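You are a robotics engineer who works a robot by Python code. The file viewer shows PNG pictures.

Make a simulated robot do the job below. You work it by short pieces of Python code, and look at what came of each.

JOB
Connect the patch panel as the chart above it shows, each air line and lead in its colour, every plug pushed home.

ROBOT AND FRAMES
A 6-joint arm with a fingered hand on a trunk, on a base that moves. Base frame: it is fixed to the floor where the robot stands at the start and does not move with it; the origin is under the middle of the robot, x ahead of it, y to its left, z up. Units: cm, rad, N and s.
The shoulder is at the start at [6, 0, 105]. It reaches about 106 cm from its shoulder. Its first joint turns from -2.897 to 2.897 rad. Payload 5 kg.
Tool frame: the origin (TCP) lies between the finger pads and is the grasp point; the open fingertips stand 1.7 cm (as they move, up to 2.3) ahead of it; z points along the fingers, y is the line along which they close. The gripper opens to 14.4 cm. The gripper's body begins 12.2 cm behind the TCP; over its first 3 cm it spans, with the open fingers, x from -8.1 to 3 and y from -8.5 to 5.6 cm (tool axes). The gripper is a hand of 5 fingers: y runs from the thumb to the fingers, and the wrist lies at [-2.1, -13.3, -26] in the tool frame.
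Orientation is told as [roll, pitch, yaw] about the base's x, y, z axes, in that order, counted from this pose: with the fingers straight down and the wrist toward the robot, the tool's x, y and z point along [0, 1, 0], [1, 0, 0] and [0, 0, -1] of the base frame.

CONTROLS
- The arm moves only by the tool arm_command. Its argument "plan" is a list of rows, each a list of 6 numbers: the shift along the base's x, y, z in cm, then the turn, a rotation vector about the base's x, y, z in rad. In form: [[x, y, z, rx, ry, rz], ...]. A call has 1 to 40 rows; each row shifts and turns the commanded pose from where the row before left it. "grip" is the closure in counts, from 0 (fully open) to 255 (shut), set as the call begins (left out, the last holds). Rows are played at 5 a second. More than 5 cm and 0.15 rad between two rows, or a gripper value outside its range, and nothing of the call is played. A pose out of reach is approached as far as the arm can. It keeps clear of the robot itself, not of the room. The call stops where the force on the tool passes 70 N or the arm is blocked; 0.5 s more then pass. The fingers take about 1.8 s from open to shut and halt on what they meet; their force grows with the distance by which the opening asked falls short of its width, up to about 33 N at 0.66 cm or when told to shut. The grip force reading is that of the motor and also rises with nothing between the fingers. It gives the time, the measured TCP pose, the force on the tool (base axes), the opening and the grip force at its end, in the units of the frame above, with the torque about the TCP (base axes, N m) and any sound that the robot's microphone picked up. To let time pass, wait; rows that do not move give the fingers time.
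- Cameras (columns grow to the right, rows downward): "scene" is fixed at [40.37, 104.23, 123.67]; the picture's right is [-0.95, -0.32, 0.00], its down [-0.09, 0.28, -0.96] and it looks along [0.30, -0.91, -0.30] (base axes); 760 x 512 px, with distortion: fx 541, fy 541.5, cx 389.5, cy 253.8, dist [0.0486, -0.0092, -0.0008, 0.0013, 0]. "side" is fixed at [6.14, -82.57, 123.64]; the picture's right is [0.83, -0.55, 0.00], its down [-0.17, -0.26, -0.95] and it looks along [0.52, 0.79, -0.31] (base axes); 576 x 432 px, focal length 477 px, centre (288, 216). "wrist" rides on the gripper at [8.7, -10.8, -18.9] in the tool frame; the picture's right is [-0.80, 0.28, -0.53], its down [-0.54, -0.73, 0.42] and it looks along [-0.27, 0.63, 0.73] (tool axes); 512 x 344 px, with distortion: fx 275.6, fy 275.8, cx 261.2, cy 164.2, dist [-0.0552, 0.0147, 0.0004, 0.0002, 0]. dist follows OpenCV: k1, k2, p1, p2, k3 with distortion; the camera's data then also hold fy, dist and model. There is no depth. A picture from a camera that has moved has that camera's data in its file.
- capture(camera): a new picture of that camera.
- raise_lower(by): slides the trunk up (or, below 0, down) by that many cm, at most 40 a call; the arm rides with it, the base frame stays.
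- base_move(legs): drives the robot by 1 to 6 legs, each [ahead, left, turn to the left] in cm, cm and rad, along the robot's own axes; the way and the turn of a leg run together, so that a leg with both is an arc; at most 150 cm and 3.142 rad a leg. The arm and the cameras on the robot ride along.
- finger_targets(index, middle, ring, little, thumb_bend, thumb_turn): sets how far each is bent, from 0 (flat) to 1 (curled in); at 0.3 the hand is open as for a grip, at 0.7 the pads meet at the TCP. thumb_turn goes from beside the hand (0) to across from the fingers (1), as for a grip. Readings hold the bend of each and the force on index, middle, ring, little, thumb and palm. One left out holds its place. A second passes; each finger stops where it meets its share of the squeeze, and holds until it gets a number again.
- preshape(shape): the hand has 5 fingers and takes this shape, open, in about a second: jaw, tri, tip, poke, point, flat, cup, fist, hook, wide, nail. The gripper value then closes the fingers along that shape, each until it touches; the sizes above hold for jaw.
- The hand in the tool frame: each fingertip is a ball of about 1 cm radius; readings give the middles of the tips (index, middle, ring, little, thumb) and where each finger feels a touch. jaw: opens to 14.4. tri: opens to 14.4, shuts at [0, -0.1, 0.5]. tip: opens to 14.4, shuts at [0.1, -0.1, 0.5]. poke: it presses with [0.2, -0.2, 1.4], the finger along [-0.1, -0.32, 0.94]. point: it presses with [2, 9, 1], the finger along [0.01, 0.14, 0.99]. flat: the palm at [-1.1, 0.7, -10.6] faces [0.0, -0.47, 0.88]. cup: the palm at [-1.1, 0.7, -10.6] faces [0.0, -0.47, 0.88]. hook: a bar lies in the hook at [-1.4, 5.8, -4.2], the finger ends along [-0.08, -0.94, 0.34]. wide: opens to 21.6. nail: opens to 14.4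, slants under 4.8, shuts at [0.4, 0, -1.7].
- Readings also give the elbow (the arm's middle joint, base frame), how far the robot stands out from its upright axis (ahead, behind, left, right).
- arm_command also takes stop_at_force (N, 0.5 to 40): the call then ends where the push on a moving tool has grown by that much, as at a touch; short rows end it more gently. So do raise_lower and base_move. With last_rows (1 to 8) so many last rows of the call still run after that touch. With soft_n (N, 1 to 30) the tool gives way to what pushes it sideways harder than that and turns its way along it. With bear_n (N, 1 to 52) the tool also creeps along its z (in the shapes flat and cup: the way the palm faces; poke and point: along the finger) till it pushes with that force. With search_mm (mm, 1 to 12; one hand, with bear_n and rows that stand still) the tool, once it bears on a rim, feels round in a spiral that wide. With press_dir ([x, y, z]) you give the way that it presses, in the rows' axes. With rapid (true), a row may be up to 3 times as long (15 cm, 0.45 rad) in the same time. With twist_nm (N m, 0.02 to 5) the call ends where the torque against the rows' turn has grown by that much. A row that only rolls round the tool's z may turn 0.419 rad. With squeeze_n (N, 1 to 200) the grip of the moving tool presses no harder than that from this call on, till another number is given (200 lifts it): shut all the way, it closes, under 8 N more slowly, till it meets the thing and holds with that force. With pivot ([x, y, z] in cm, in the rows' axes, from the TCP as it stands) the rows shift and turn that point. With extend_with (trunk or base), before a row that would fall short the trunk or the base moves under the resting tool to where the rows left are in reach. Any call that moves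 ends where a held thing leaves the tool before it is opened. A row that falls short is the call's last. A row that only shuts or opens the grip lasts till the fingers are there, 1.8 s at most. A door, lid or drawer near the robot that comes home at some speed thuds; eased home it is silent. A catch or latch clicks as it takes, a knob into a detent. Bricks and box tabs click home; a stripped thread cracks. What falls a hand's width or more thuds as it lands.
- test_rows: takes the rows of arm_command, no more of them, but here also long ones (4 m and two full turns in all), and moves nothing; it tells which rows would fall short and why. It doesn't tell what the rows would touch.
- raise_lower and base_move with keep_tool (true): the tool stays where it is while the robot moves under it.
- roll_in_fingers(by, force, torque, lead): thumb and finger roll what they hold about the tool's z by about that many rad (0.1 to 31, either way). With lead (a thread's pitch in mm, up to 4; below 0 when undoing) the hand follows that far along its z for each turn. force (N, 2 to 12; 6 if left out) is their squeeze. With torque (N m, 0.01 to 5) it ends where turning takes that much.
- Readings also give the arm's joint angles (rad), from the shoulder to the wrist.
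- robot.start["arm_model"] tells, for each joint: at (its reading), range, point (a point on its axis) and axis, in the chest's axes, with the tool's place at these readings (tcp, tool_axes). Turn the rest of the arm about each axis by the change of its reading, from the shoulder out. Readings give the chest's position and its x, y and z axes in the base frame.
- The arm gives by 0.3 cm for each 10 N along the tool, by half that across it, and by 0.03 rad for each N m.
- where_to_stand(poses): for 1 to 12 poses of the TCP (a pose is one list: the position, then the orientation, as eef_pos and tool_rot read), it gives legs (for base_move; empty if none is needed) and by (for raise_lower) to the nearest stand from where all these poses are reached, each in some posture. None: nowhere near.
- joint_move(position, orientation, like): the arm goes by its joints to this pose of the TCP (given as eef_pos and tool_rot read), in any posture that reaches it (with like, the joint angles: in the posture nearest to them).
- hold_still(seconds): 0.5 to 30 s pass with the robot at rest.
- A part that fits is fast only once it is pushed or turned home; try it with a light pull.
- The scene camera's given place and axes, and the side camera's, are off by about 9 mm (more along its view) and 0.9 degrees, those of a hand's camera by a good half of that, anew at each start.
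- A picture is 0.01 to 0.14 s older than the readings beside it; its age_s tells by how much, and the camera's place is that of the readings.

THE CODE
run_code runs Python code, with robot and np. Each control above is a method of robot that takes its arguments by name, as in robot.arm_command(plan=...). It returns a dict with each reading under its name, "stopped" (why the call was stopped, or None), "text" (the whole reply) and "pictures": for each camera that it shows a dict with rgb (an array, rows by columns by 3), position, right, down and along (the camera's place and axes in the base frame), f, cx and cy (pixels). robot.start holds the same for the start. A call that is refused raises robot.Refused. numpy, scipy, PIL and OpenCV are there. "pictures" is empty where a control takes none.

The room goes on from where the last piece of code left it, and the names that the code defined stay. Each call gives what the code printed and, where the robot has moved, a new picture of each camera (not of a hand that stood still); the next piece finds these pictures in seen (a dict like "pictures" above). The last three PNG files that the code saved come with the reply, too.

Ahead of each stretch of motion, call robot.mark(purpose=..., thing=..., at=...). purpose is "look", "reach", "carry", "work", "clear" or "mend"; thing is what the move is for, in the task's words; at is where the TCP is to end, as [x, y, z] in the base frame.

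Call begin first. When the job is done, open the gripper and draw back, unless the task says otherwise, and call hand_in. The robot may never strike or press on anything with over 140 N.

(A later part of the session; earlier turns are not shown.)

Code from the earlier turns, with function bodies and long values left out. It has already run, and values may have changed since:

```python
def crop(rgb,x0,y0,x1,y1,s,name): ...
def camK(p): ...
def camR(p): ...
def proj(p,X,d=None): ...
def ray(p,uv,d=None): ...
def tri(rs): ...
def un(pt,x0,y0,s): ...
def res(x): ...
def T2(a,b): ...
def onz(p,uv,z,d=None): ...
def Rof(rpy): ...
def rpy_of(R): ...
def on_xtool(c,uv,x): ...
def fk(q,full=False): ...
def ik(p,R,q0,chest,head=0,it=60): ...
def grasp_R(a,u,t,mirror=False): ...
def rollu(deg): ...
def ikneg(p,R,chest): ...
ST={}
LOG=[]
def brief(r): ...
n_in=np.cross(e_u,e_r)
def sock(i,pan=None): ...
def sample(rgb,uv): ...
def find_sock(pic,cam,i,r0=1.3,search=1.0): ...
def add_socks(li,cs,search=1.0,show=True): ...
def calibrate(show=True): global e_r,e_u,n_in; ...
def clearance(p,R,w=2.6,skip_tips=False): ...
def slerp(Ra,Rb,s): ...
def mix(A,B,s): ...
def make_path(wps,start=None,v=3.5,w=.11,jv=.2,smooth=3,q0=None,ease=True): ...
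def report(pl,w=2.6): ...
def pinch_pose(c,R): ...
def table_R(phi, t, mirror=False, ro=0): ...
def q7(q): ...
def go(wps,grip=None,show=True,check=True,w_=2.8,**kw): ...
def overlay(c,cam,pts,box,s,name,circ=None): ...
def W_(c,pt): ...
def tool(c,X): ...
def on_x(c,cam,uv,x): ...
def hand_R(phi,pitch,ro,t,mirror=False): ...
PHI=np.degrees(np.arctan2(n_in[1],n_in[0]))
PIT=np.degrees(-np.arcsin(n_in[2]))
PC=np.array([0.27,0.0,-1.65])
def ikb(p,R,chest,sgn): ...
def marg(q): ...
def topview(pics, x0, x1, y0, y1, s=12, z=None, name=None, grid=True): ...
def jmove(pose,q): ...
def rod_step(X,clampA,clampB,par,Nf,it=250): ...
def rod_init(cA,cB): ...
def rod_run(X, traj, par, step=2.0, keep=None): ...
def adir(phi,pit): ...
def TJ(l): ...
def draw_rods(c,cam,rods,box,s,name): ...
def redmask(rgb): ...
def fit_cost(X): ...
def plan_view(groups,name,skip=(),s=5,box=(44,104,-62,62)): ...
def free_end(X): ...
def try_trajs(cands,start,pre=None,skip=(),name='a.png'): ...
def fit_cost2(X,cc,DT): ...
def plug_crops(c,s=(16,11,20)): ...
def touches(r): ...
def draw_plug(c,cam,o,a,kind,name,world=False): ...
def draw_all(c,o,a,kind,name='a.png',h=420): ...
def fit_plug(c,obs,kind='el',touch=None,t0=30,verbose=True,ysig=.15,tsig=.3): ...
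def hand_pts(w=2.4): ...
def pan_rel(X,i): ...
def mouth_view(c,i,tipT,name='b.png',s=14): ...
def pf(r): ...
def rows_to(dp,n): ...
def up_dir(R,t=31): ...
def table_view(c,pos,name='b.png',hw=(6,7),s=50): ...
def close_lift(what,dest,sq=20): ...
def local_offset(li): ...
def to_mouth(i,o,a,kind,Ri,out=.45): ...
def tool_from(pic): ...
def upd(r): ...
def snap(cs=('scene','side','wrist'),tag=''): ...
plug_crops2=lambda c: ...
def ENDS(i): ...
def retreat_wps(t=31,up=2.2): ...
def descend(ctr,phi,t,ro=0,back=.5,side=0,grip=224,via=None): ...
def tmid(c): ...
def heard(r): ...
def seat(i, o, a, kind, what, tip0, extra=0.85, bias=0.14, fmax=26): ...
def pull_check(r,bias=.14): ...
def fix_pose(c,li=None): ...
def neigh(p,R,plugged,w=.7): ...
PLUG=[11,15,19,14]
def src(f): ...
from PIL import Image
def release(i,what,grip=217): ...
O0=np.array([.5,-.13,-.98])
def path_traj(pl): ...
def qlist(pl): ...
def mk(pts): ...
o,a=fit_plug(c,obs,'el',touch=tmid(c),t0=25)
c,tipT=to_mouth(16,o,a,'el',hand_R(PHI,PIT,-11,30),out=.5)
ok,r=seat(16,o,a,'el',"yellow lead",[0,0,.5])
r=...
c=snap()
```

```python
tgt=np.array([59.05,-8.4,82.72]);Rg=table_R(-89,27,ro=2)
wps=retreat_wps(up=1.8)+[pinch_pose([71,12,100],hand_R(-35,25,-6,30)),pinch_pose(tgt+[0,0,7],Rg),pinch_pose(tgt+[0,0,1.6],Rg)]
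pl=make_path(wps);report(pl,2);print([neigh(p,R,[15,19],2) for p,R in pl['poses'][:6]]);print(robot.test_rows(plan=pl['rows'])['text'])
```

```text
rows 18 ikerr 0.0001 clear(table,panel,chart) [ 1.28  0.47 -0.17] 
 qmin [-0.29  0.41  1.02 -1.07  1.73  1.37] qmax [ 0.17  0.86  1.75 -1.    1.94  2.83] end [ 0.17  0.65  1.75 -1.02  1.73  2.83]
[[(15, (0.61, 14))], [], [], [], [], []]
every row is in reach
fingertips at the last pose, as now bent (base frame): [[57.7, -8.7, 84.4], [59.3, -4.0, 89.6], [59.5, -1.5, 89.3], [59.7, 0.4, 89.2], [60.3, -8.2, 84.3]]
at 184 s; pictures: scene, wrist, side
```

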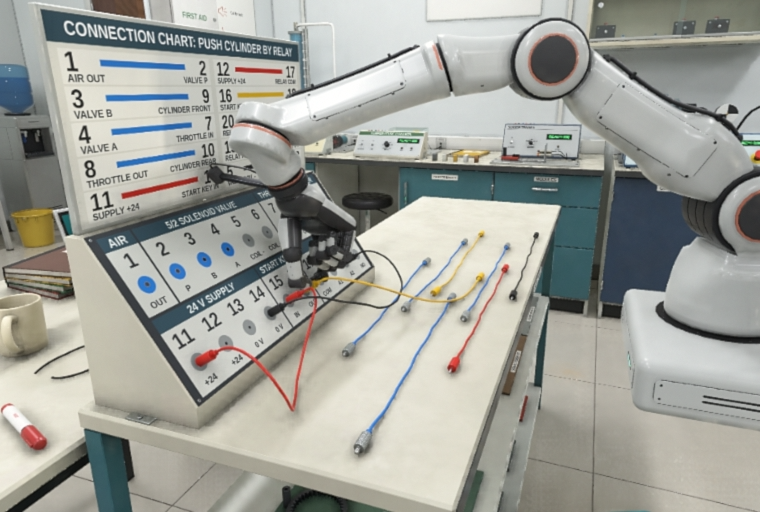

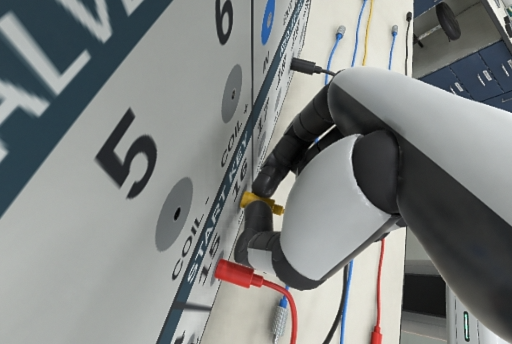

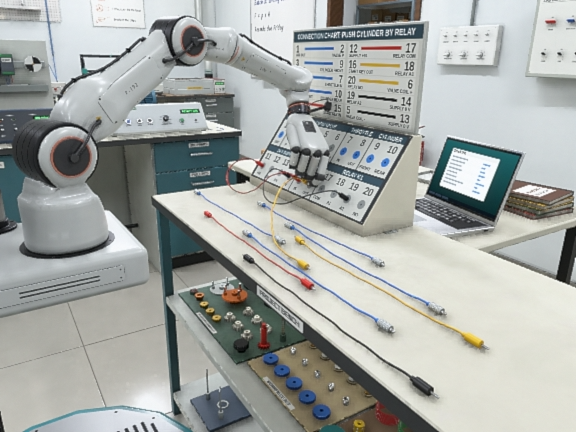

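```python
def retreat_wps(t=31,up=1.3,out=1.5):
    pc=W_(ST,PC);u=up_dir(ST['R'],t)
    return [pinch_pose(pc+up*u-out*n_in,ST['R']),pinch_pose(pc+(up+2.8)*u-(out+4)*n_in,ST['R'])]
r=release(16,"yellow lead",221)
wps=retreat_wps()+[pinch_pose([71,12,100],hand_R(-35,25,-6,30)),pinch_pose(tgt+[0,0,7],Rg),pinch_pose(tgt+[0,0,1.6],Rg)]
robot.mark(purpose="reach",thing="yellow lead",at=[float(x) for x in pinch_pose(tgt+[1.2,0,.4],Rg)[0]])
r=go(wps,w_=2)
c=snap();table_view(c,tgt)
im=Image.fromarray(c['wrist']['rgb']);im.resize((1024,688),Image.LANCZOS).save('a.png')
```

```text
open 1.98 [0.1, 0.0, 0.1, 0.0, 0.0, 0.0] [-0.8, -0.1, 0.4]
rows 18 ikerr 0.0001 clear(table,panel,chart) [1.28 0.58 0.16] 
 qmin [-0.29  0.41  1.05 -1.07  1.73  1.39] qmax [ 0.17  0.86  1.75 -1.    1.93  2.83] end [ 0.17  0.65  1.74 -1.02  1.73  2.83]
test: every row is in reach
fingertips at the last pose, as now bent (base frame): [[56.9, -8.7, 84.2], [59.6, -4.8, 88.1], [60.2, -2.1, 88.3], [60.0, -0.2, 88.3], [61.1, -8.4, 84.3]]
t 189.5 p [58.89, -9.06, 82.72] rot [0.477, -0.036, -3.127] F [-0.2, 0.4, -0.1] w 1.96 ff [0.1, 0.0, 0.0, 0.0, 0.1, 0.1] stop None
   > joints allow a turn about the tool's z of: [0.175, -2.443]
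   miss [-0.01 -0.07 -0.03] [-0.29 -0.07 -0.18] q [ 0.17  0.65  1.75 -1.03  1.73  2.83]
at 190 s; pictures: scene, wrist, side, b.png, a.png
```

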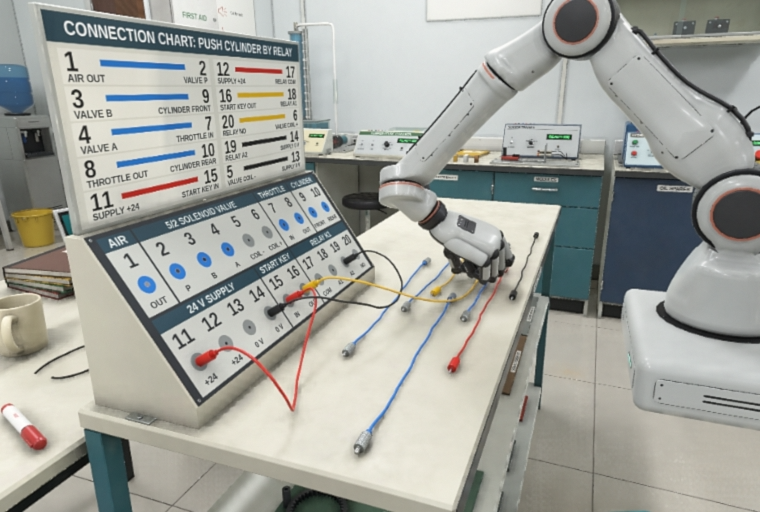

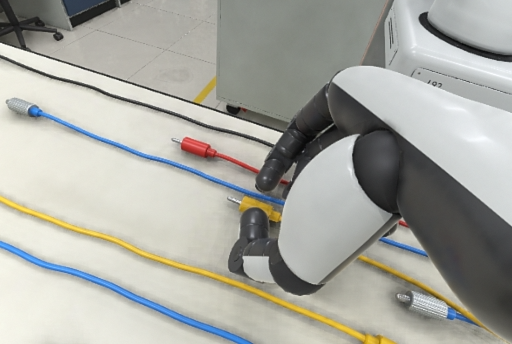

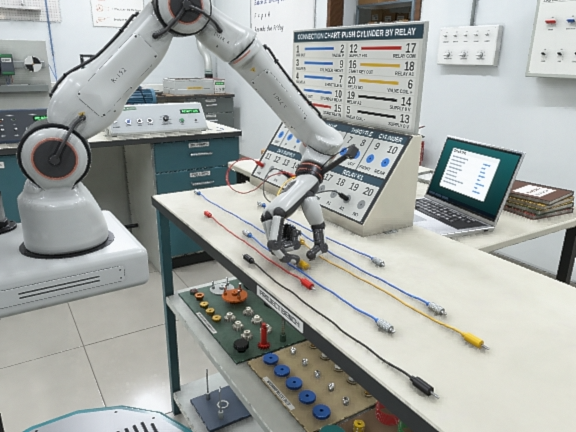

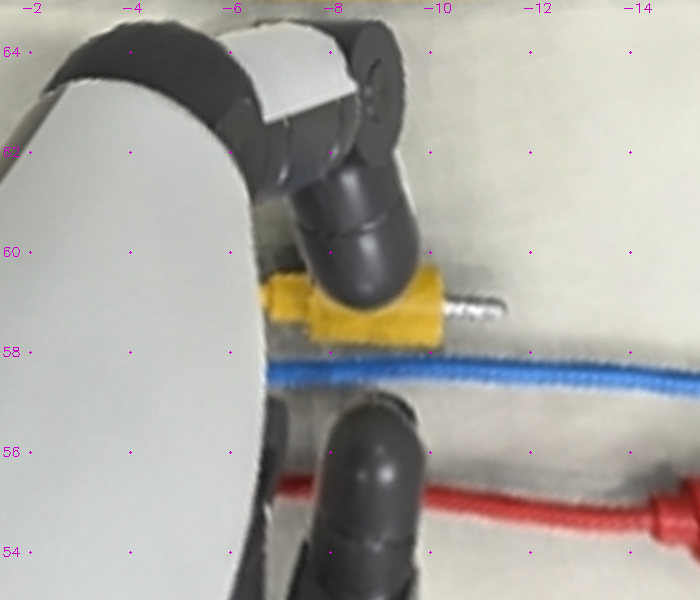

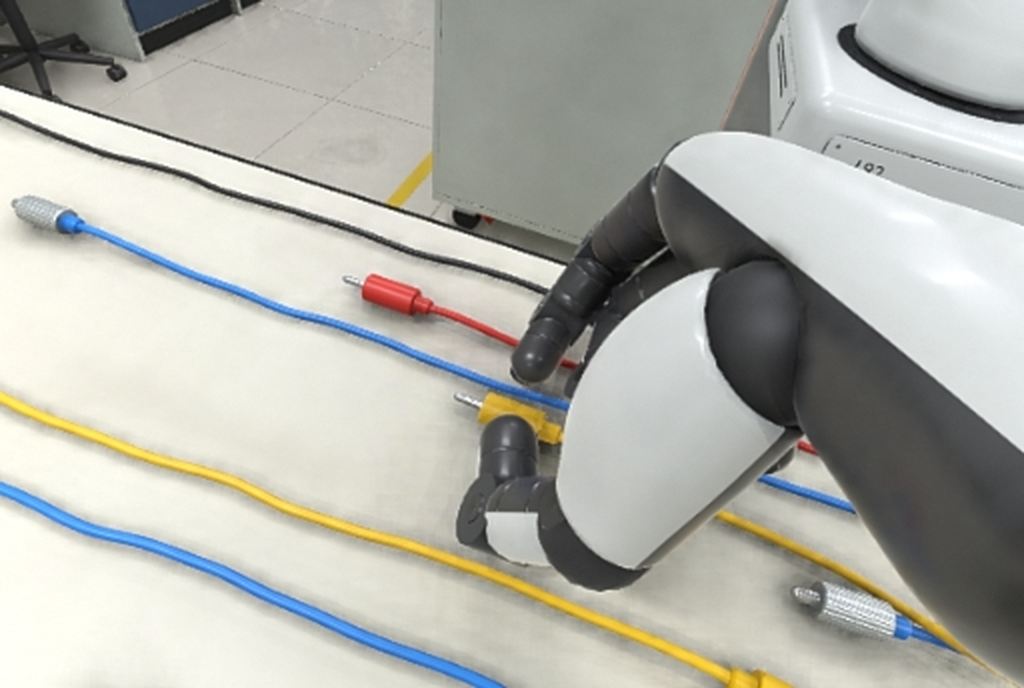

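```python
wps=[pinch_pose([59.2,-8.45,83.8],table_R(-91,27,ro=1)),pinch_pose([59.7,-8.45,83.66],table_R(-90,27,ro=1)),pinch_pose([60.75,-8.5,83.42],table_R(-87,27,ro=0))]
r=go(wps,v=.4,w=.035,w_=2,smooth=1,show=False,check=False);print(W_(ST,PC),r['force'],r['finger forces'],r.get('touch'))
c=snap();table_view(c,[60,-8.9])
```

```text
[60.67 -8.46 83.54] [0.5, 0.1, 0.2] [0.1, 0.0, 0.1, 0.1, 0.1, 0.1] None
at 191 s; pictures: scene, wrist, side, b.png
```

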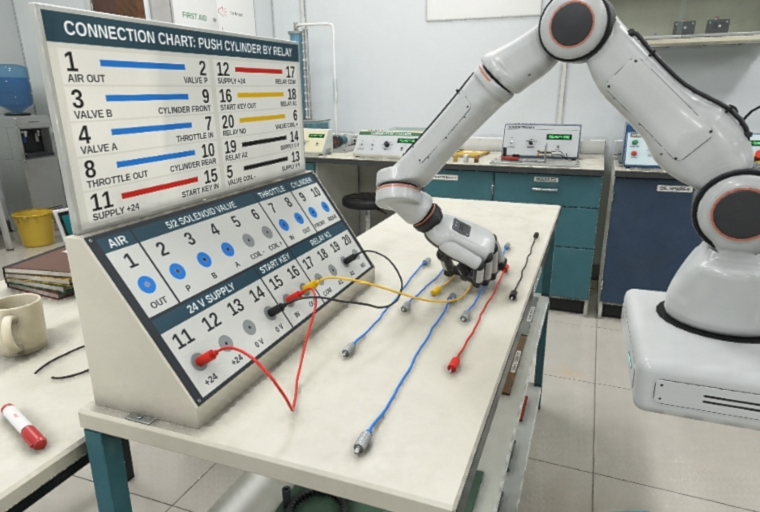

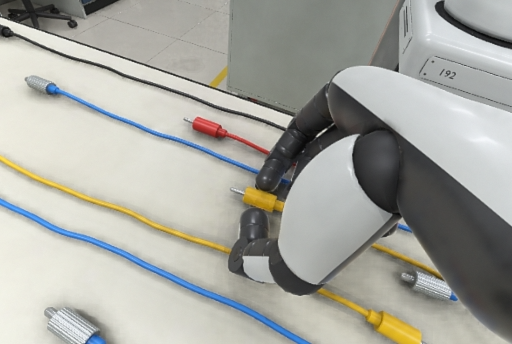

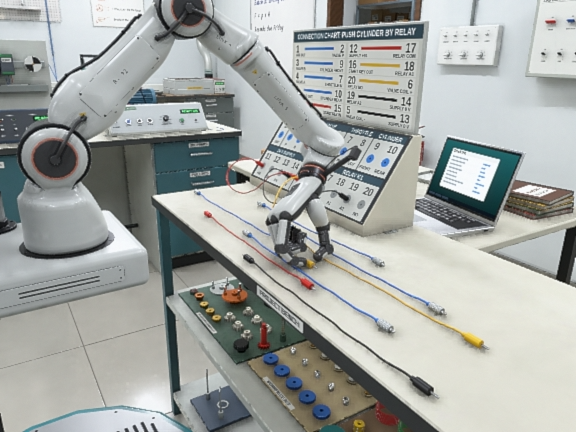

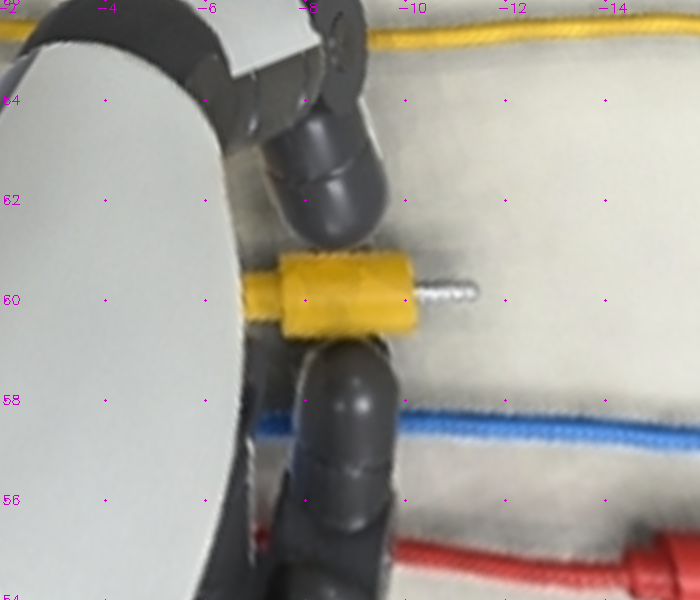

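```python
r=upd(robot.arm_command(plan=[[0,.08,-.12,0,0,-.02],[0,0,0,0,0,0]],grip=227));print(r['width'],r['finger forces'],r['force'])
r=upd(robot.arm_command(plan=[[0]*6]*3,bear_n=3,press_dir=[0,0,-1]));print('bear',W_(ST,PC),r['force'],r['finger forces'],r.get('touch'))
z=W_(ST,PC)[2]
if z<83.3:
    ok=close_lift("yellow lead",sock(18));print(ok)
c=snap();plug_crops(c)
```

```text
1.46 [0.0, 0.0, 0.0, 0.1, 0.1, 0.0] [0.3, -0.5, -0.3]
bear [60.85 -8.51 83.2 ] [0.4, 0.0, 2.1] [0.8, 0.1, 0.1, 0.0, 0.9, 0.1] [[-0.15, 1.01, -0.7], None, None, None, [-0.28, -1.9, -0.74]]
shut 0.95 [4.0, 0.0, 0.0, 0.0, 4.7, 0.0] [[0.2, 0.73, -1.49], None, None, None, [0.14, -1.07, -1.28]] [60.83 -8.52 83.14]
lift 0.69 [6.6, 0.0, 0.0, 0.0, 6.6, 0.0] [[0.32, 0.7, -1.37], None, None, None, [0.2, -0.7, -1.44]] None
True
{'scene': (444, 243, 16), 'wrist': (204, 164, 11), 'side': (292, 238, 20)}
at 197 s; pictures: scene, wrist, side, a.png, b.png, c.png
```

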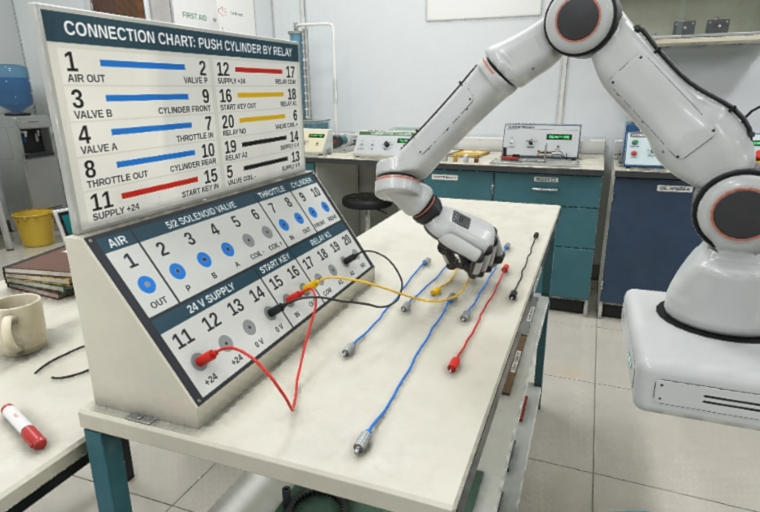

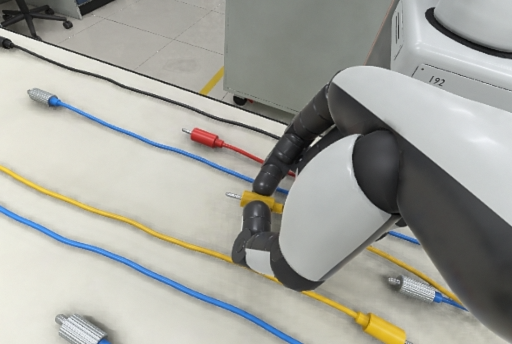

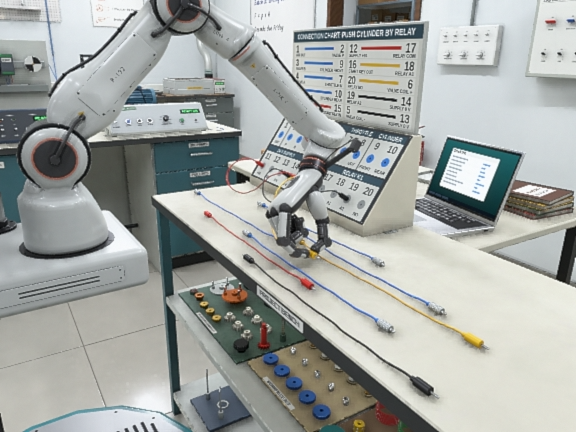

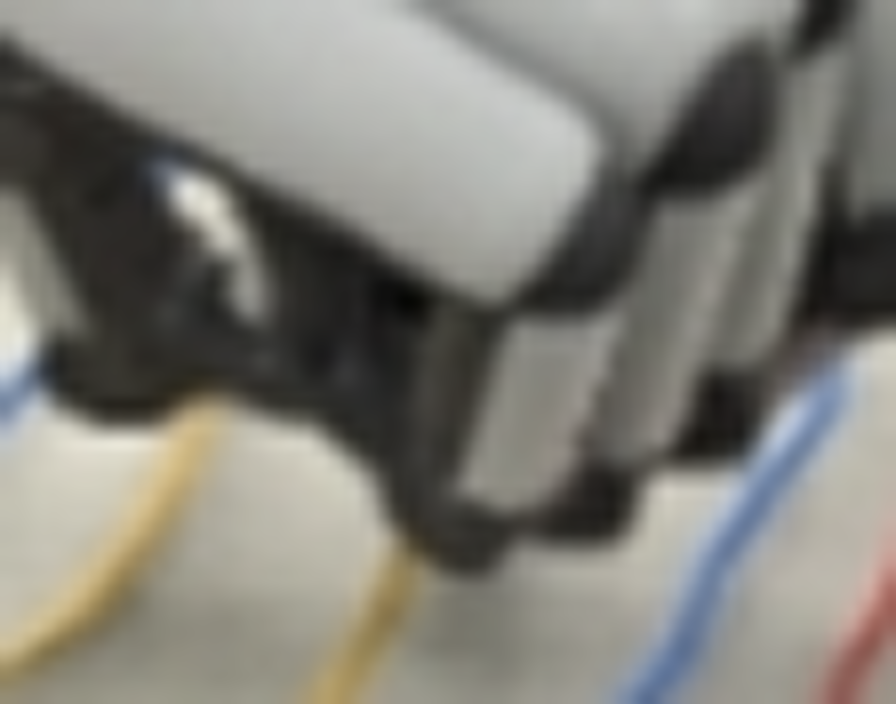

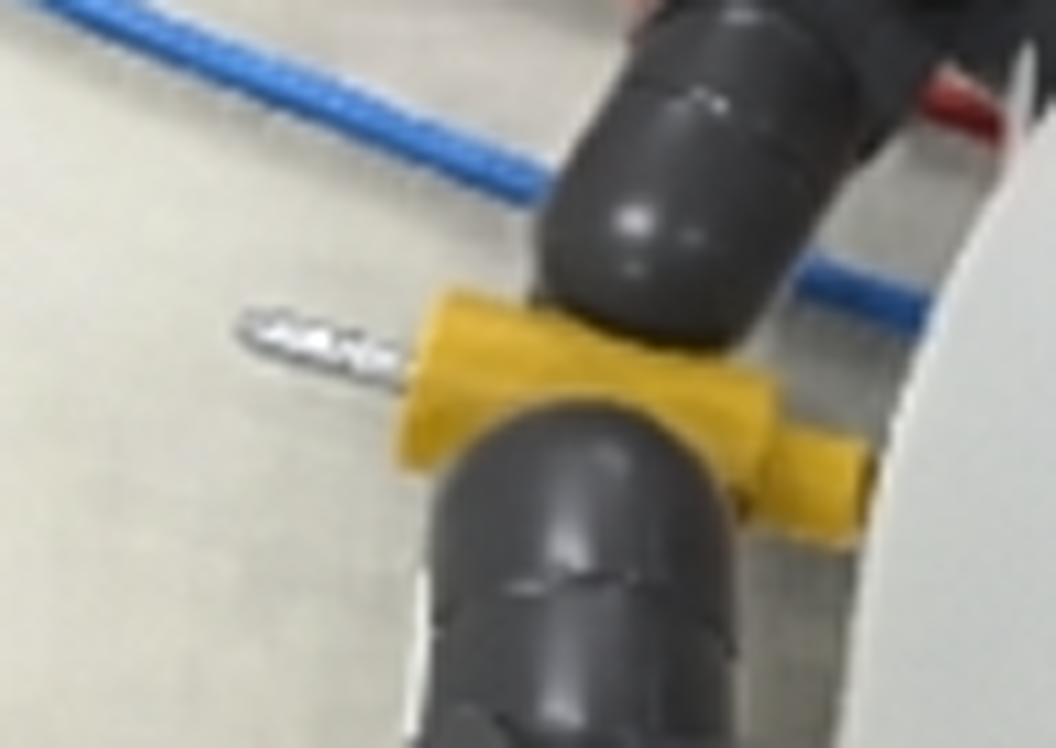

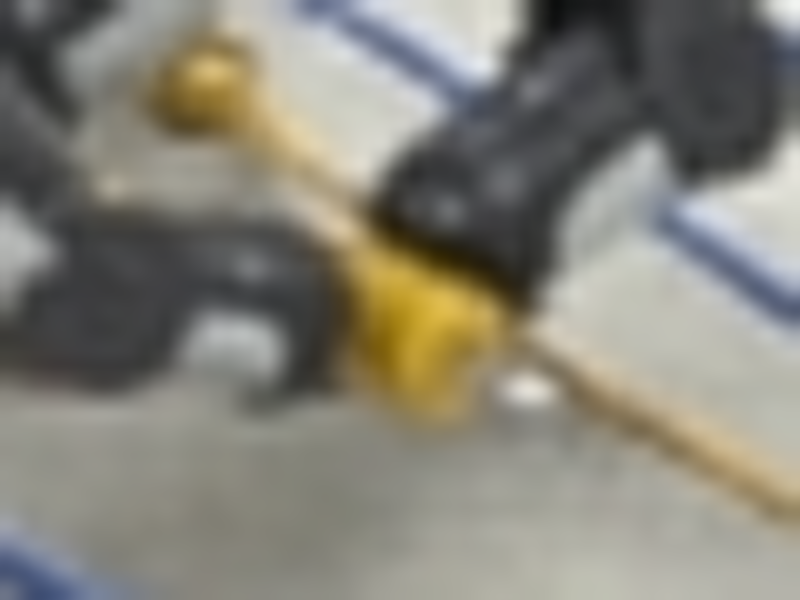

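```python
for ro in (0,3,5,8):
    Rr=hand_R(PHI,PIT,ro,30);p=sock(18)-1.31*n_in-Rr@O0;print(ro,neigh(p,Rr,PLUG),neigh(p,Rr,PLUG,2.0),clearance(p,Rr,.7,True)[0])
Ri=hand_R(PHI,PIT,5,30)
W1=[pinch_pose([62,-6,92],hand_R(-75,10,0,30)),pinch_pose([71,8,98.5],hand_R(-25,30,3,30)),pinch_pose(sock(18)-5.2*n_in,Ri)]
r=go(W1,v=3.2,w_=1)
c=snap();add_socks(len(LOG)-1,['wrist']);fix_pose(c);plug_crops(c)
```

```text
0 [(19, (0.18, 3))] [(19, (-0.26, 3))] [7.43 0.7  1.51]
3 [(19, (0.36, 3))] [(19, (-0.04, 3))] [7.55 0.7  1.87]
5 [(19, (0.48, 3))] [(19, (0.12, 3))] [7.46 0.7  2.13]
8 [(19, (0.68, 3))] [(19, (0.36, 3))] [7.33 0.7  2.55]
rows 16 ikerr 0.0000 clear(table,panel,chart) [2.13 4.05 5.16] 
 qmin [-0.23  0.43  1.4  -1.19  1.67  1.49] qmax [ 0.16  0.67  1.76 -1.02  1.85  2.82] end [-0.23  0.67  1.4  -1.19  1.67  1.49]
test: every row is in reach
fingertips at the last pose, as now bent (base frame): [[80.2, 12.5, 91.7], [79.0, 14.6, 98.4], [76.7, 14.9, 99.6], [75.1, 15.0, 100.4], [79.9, 15.3, 91.7]]
t 200.9 p [79.52, 13.63, 90.03] rot [-0.09, -0.071, -1.552] F [0.8, 0.3, -0.1] w 0.49 ff [8.1, 0.1, 0.0, 0.0, 8.3, 0.0] stop None
   > touch: [[0.39, 0.56, -1.31], -, -, -, [0.33, -0.47, -1.23]]
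   > joints allow a turn about the tool's z of: [1.047, -1.396]
   miss [ 0.14 -0.06 -0.  ] [-0.06  0.08 -0.26] q [-0.23  0.67  1.4  -1.19  1.67  1.49]
52 wrist 7:(0.03,0.21,r1.26) 8:(-0.01,0.22,r1.26) 17:(0.04,0.33,r1.25) 18:(-0.00,0.34,r1.25) 19:(-0.07,0.38,r1.24)
pose fix [-0.12 -0.17  0.07] [ 0.07  0.02 -0.04] cost 2.8 n 5
{'scene': (321, 238, 16), 'wrist': (204, 164, 11), 'side': (302, 172, 20)}
at 201 s; pictures: scene, wrist, side, a.png, b.png, c.png
```

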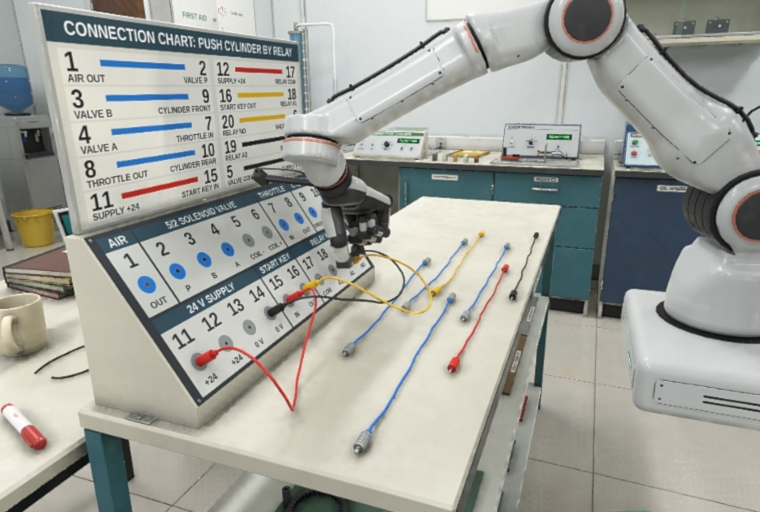

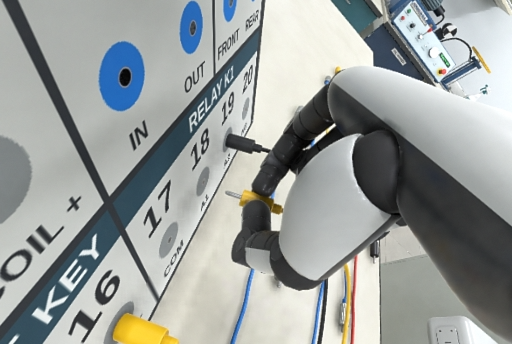

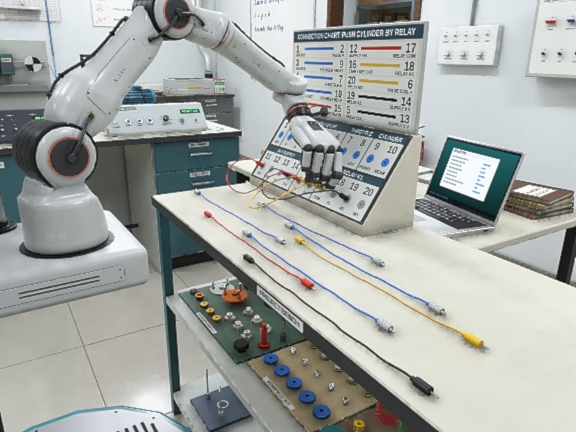

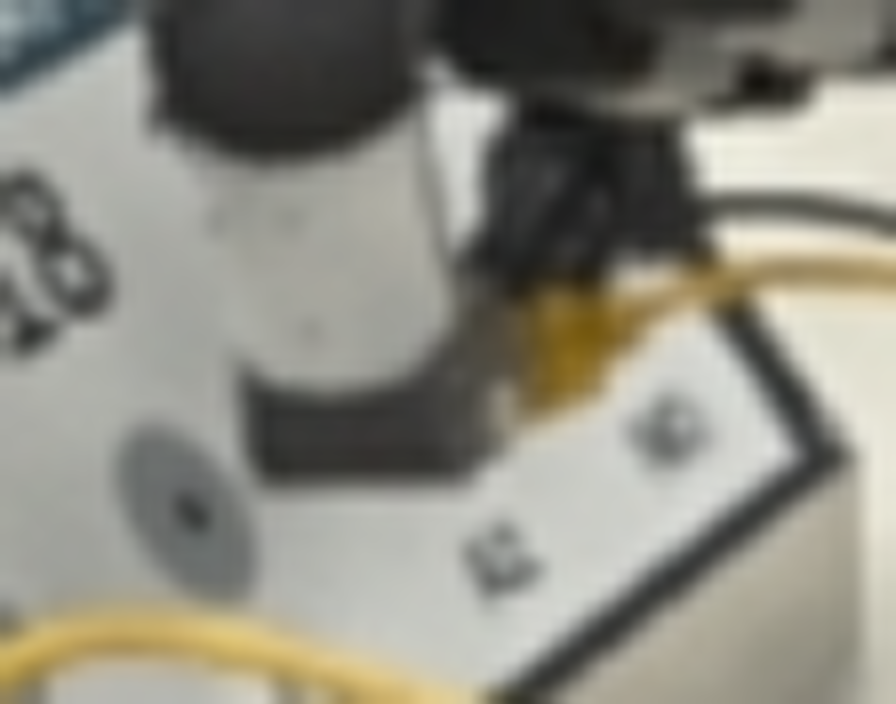

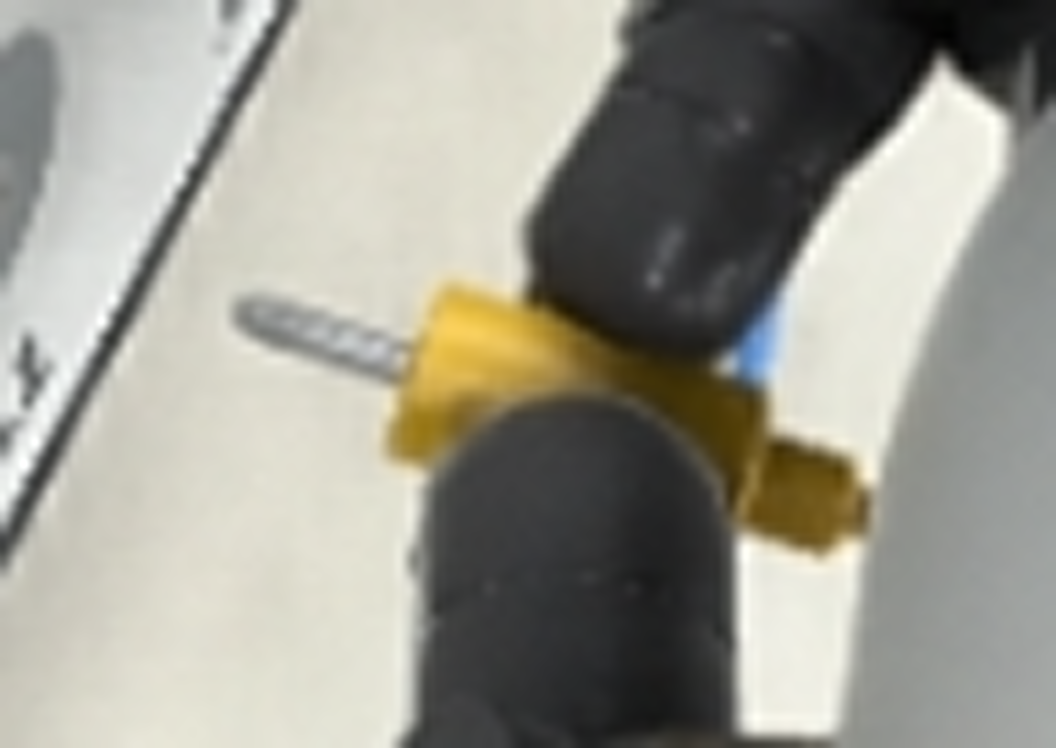

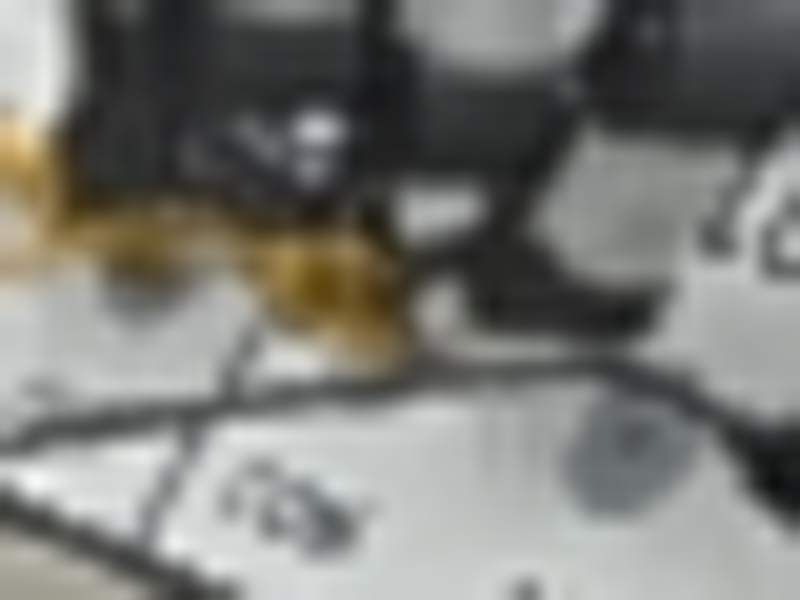

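```python
obs=[('wrist','tip',(231,310),.3),('wrist','front',(410,367),.6),('wrist','rear',(746,473),.8),('wrist','rel',(838,510),.8),('wrist','r',(470,288),.4),('wrist','r',(405,462),.4),('wrist','r',(752,388),.5),
('scene','r',(535,424),.5),('scene','r',(590,398),.5),('scene','ax',(670,300),.8),('side','r',(345,355),.8)]
o,a=fit_plug(c,obs,'el',touch=tmid(c),t0=24,tsig=.06);draw_all(c,o,a,'el')
c,tipT=to_mouth(18,o,a,'el',hand_R(PHI,PIT,6,29.5),out=.5)
```

```text
centre [ 0.47 -0.04 -0.95] t 23.6 yaw -1.9 tip [ 2.9  -0.12  0.11] sd [0.03 0.04 0.06 2.45 1.63] cost 3.2
home clearance (array([7.44, 0.68, 2.08]), (np.int64(10), np.int64(2), np.int64(56))) misalign 6.1
tip [0.04 0.05 0.33] None [-0.2, -0.3, -0.9]
(198, 165, 12)
at 202 s; pictures: scene, wrist, side, a.png, b.png
```

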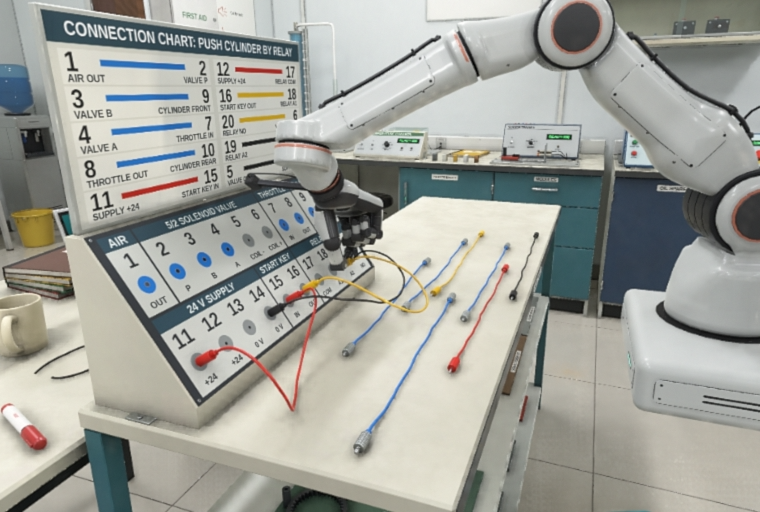

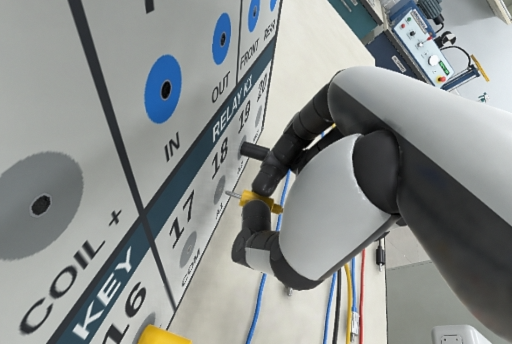

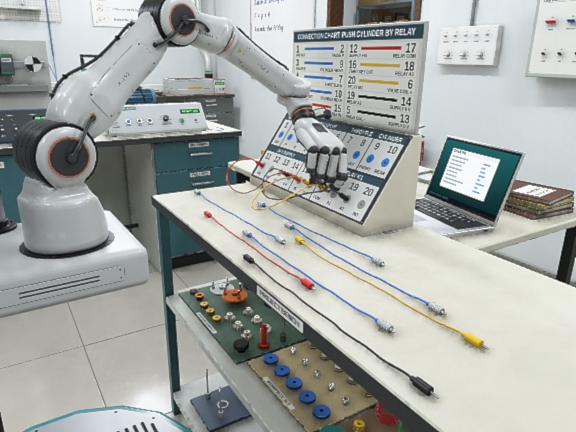

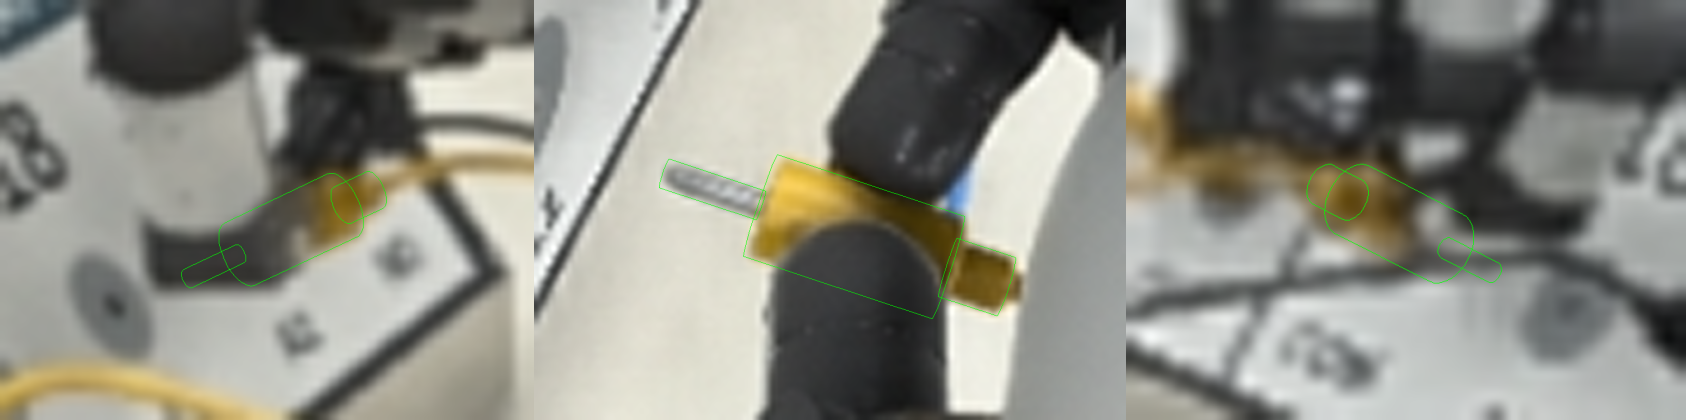

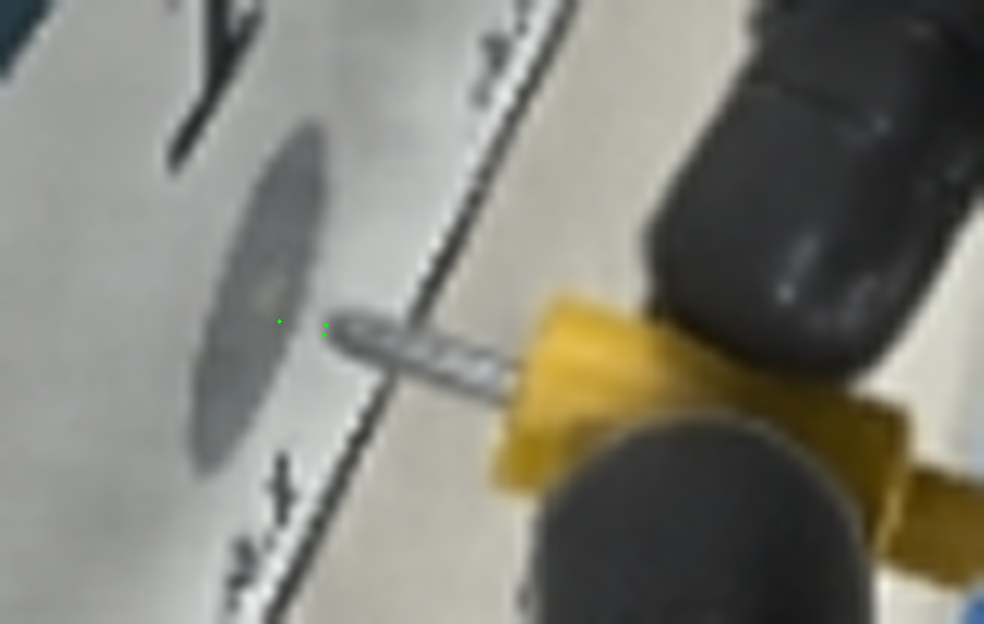

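```python
ok,r=seat(18,o,a,'el',"yellow lead",[-.02,0,.5])
if ok:r=pull_check(r)
c=snap();mouth_view(c,18,tipT,s=12)
topview([(c['side'],'side'),(c['scene'],'scene')],47,84,-30,60,s=11,z=82.5,name='a.png');
```

```text
entered: tip [-0.02  0.06 -0.37] F [-0.77 -0.37  1.23] None
t 205.8 p [82.73, 13.57, 88.32] rot [-0.097, -0.086, -1.537] F [-14.1, -1.2, 10.5] w 0.43 ff [32.4, 0.0, 0.0, 0.0, 29.1, 0.0] stop None
   > mean force: [-14.19, -1.31, 10.15]
   > touch: [[0.38, 0.69, -0.98], -, -, -, [0.39, -0.64, -1.09]]
   > joints allow a turn about the tool's z of: [0.698, -1.396]
   > heard: snap
centre [ 0.16 -0.08  1.04] F [ 1.66  0.19 17.42]
pull [-0.59  1.42 -2.24] []
(198, 165, 12)
at 207 s; pictures: scene, wrist, side, b.png, a.png
```

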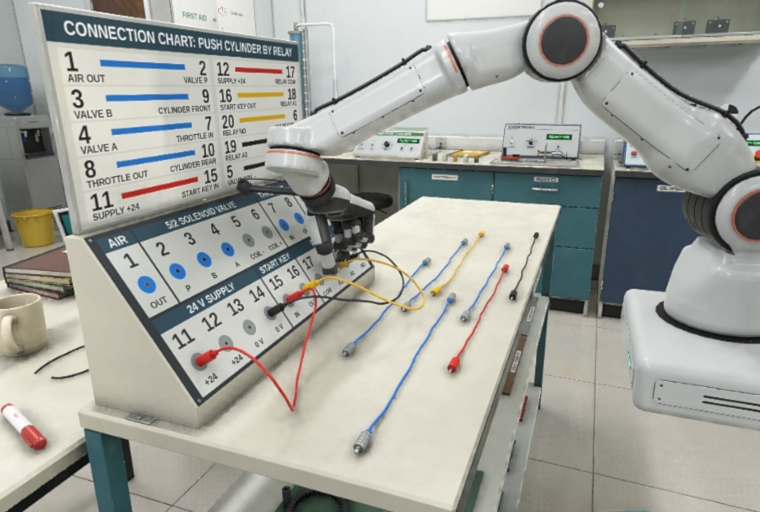

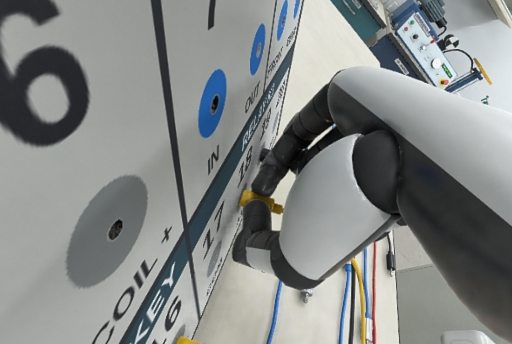

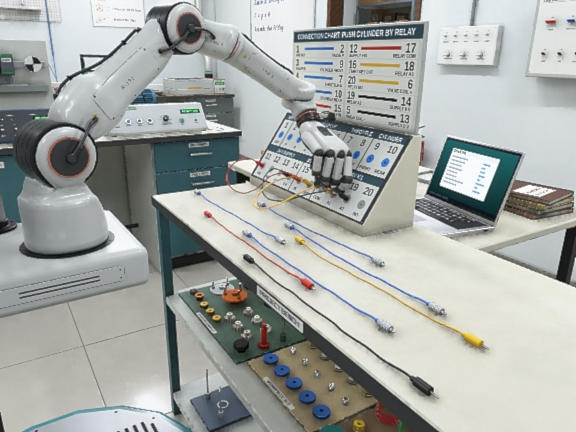

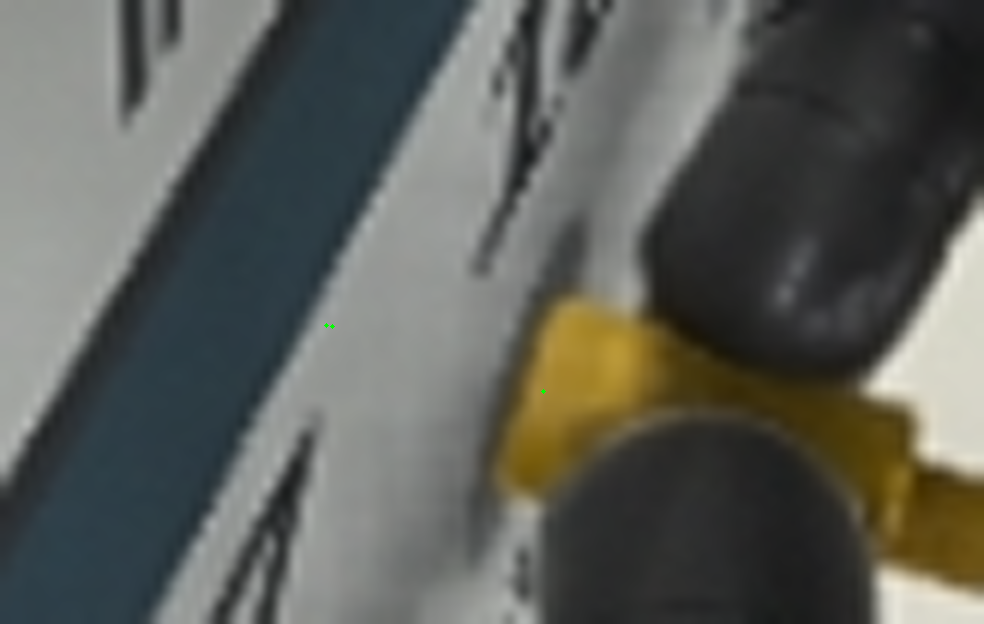

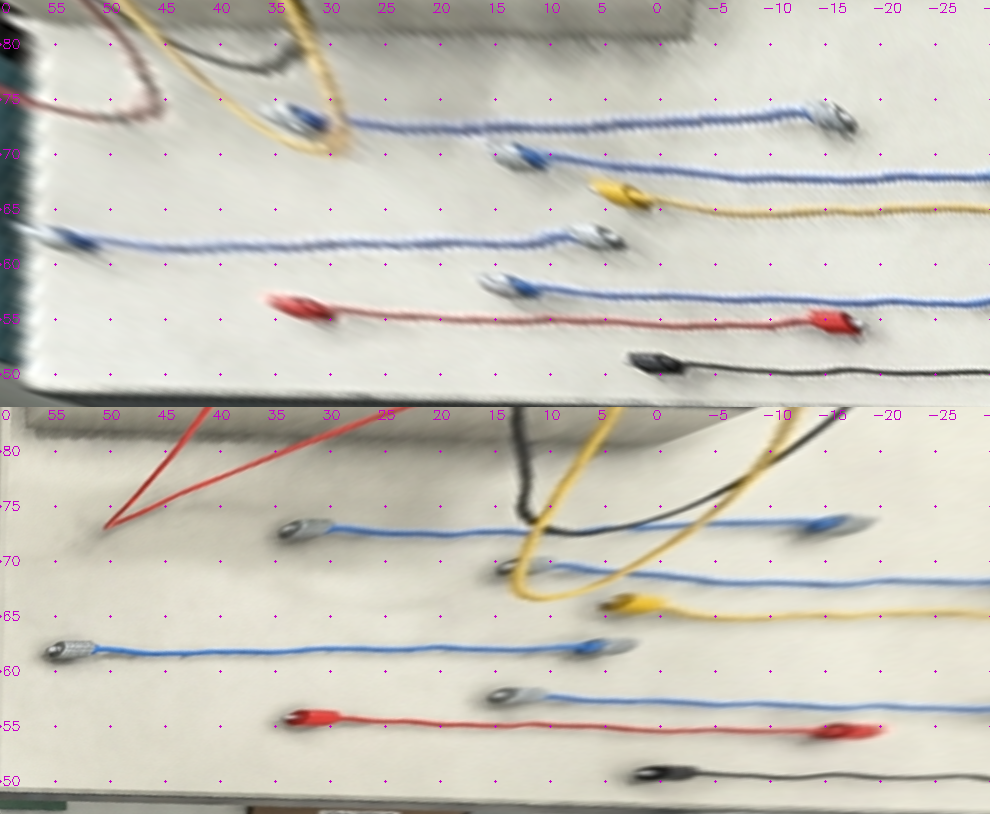

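```python
PLUG.append(18)
am=robot.start['arm_model'];print([j['range'] for j in am['joints']] if 'joints' in am else am)
for ch in ([12.4,14.2,106],[12.4,14.2,100],[12.4,24,106],[12.4,32,106]):
  for phi in (-88,-96):
    for t,ro in ((27,0),(27,-4),(24,-4),(30,-4)):
        p,R=pinch_pose([53.3,-15.9,83.1],table_R(phi,t,ro=ro));q,e=ik(p,R,np.array([.17,.65,1.75,-1.03,1.73,2.83]),np.array(ch),0,80);print(ch,phi,t,ro,q,round(e,4))
```

```text
{'at': [1.00897, -0.15097, 0.0, 1.72456, 0.14224, 1.47358, -1.53257], 'range': [[-2.86234, 2.86234], [-1.46608, 2.05949], [0.0, 0.0], [0.03491, 2.56563], [-2.86234, 2.86234], [-2.86234, 2.86234], [-3.00197, 3.00197]], 'point': [[5.98, 0.03, -17.14], [5.98, 0.03, 0.03], [5.13, 1.39, 10.52], [5.2, 1.27, 35.58], [12.2, -9.85, 39.47], [27.06, -33.46, 39.4], [31.27, -33.46, 33.81]], 'axis': [[0.0002, -0.0003, -1.0], [0.8463, 0.5327, 0.0], [0.0, 0.0, 0.0], [0.8463, 0.5327, 0.0], [0.5327, -0.8463, -0.0025], [0.992, 0.033, 0.1215], [0.602, -0.0003, -0.7985]], 'slides': [False, False, False, False, False, False, False], 'tcp': [40.4, -31.34, 13.38], 'tool_axes': [[0.0002, 1.0, -0.0002], [1.0, -0.0002, 0.0002], [0.0002, -0.0002, -1.0]]}
[12.4, 14.2, 106] -88 27 0 [ 0.33  0.57  1.91 -1.06  1.51  2.87] 0.0
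[12.4, 14.2, 106] -88 27 -4 [ 0.34  0.52  1.96 -1.02  1.42  2.93] 0.0
[12.4, 14.2, 106] -88 24 -4 [ 0.36  0.52  1.95 -0.99  1.42  2.86] 0.0
[12.4, 14.2, 106] -88 30 -4 [ 0.32  0.53  1.97 -1.06  1.42  3.  ] 0.0
[12.4, 14.2, 106] -96 27 0 [ 0.36  0.61  1.83 -1.01  1.6   2.88] 0.0
[12.4, 14.2, 106] -96 27 -4 [ 0.36  0.57  1.88 -0.98  1.5   2.94] 0.0
[12.4, 14.2, 106] -96 24 -4 [ 0.38  0.56  1.88 -0.94  1.5   2.88] 0.0
[12.4, 14.2, 106] -96 30 -4 [ 0.34  0.58  1.89 -1.01  1.51  3.  ] 0.0018
[12.4, 14.2, 100] -88 27 0 [ 0.33  0.45  1.91 -1.09  1.63  2.75] 0.0
[12.4, 14.2, 100] -88 27 -4 [ 0.34  0.41  1.96 -1.05  1.55  2.8 ] 0.0
[12.4, 14.2, 100] -88 24 -4 [ 0.36  0.4   1.94 -1.02  1.55  2.73] 0.0
[12.4, 14.2, 100] -88 30 -4 [ 0.32  0.41  1.97 -1.08  1.54  2.87] 0.0
[12.4, 14.2, 100] -96 27 0 [ 0.36  0.5   1.83 -1.06  1.73  2.77] 0.0
[12.4, 14.2, 100] -96 27 -4 [ 0.36  0.46  1.88 -1.02  1.64  2.83] 0.0
[12.4, 14.2, 100] -96 24 -4 [ 0.38  0.45  1.87 -0.98  1.64  2.76] 0.0
[12.4, 14.2, 100] -96 30 -4 [ 0.34  0.46  1.89 -1.05  1.64  2.89] 0.0
[12.4, 24, 106] -88 27 0 [ 0.5   0.65  1.77 -1.14  1.49  2.75] 0.0
[12.4, 24, 106] -88 27 -4 [ 0.52  0.6   1.82 -1.1   1.39  2.8 ] 0.0001
[12.4, 24, 106] -88 24 -4 [ 0.53  0.6   1.8  -1.06  1.4   2.72] 0.0001
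[12.4, 24, 106] -88 30 -4 [ 0.5   0.61  1.84 -1.14  1.39  2.88] 0.0
[12.4, 24, 106] -96 27 0 [ 0.52  0.7   1.68 -1.1   1.6   2.75] 0.0
[12.4, 24, 106] -96 27 -4 [ 0.53  0.65  1.73 -1.06  1.5   2.81] 0.0
[12.4, 24, 106] -96 24 -4 [ 0.55  0.65  1.71 -1.03  1.51  2.74] 0.0001
[12.4, 24, 106] -96 30 -4 [ 0.51  0.66  1.74 -1.1   1.5   2.88] 0.0
[12.4, 32, 106] -88 27 0 [ 0.62  0.74  1.61 -1.19  1.49  2.63] 0.0
[12.4, 32, 106] -88 27 -4 [ 0.64  0.7   1.65 -1.14  1.39  2.68] 0.0
[12.4, 32, 106] -88 24 -4 [ 0.65  0.7   1.63 -1.1   1.41  2.6 ] 0.0
[12.4, 32, 106] -88 30 -4 [ 0.62  0.7   1.68 -1.18  1.38  2.76] 0.0
[12.4, 32, 106] -96 27 0 [ 0.63  0.8   1.5  -1.16  1.61  2.62] 0.0
[12.4, 32, 106] -96 27 -4 [ 0.64  0.75  1.55 -1.11  1.52  2.68] 0.0
[12.4, 32, 106] -96 24 -4 [ 0.66  0.75  1.53 -1.08  1.53  2.61] 0.0
[12.4, 32, 106] -96 30 -4 [ 0.63  0.75  1.57 -1.15  1.51  2.75] 0.0
at 207 s; pictures: none, as the robot has not moved
```

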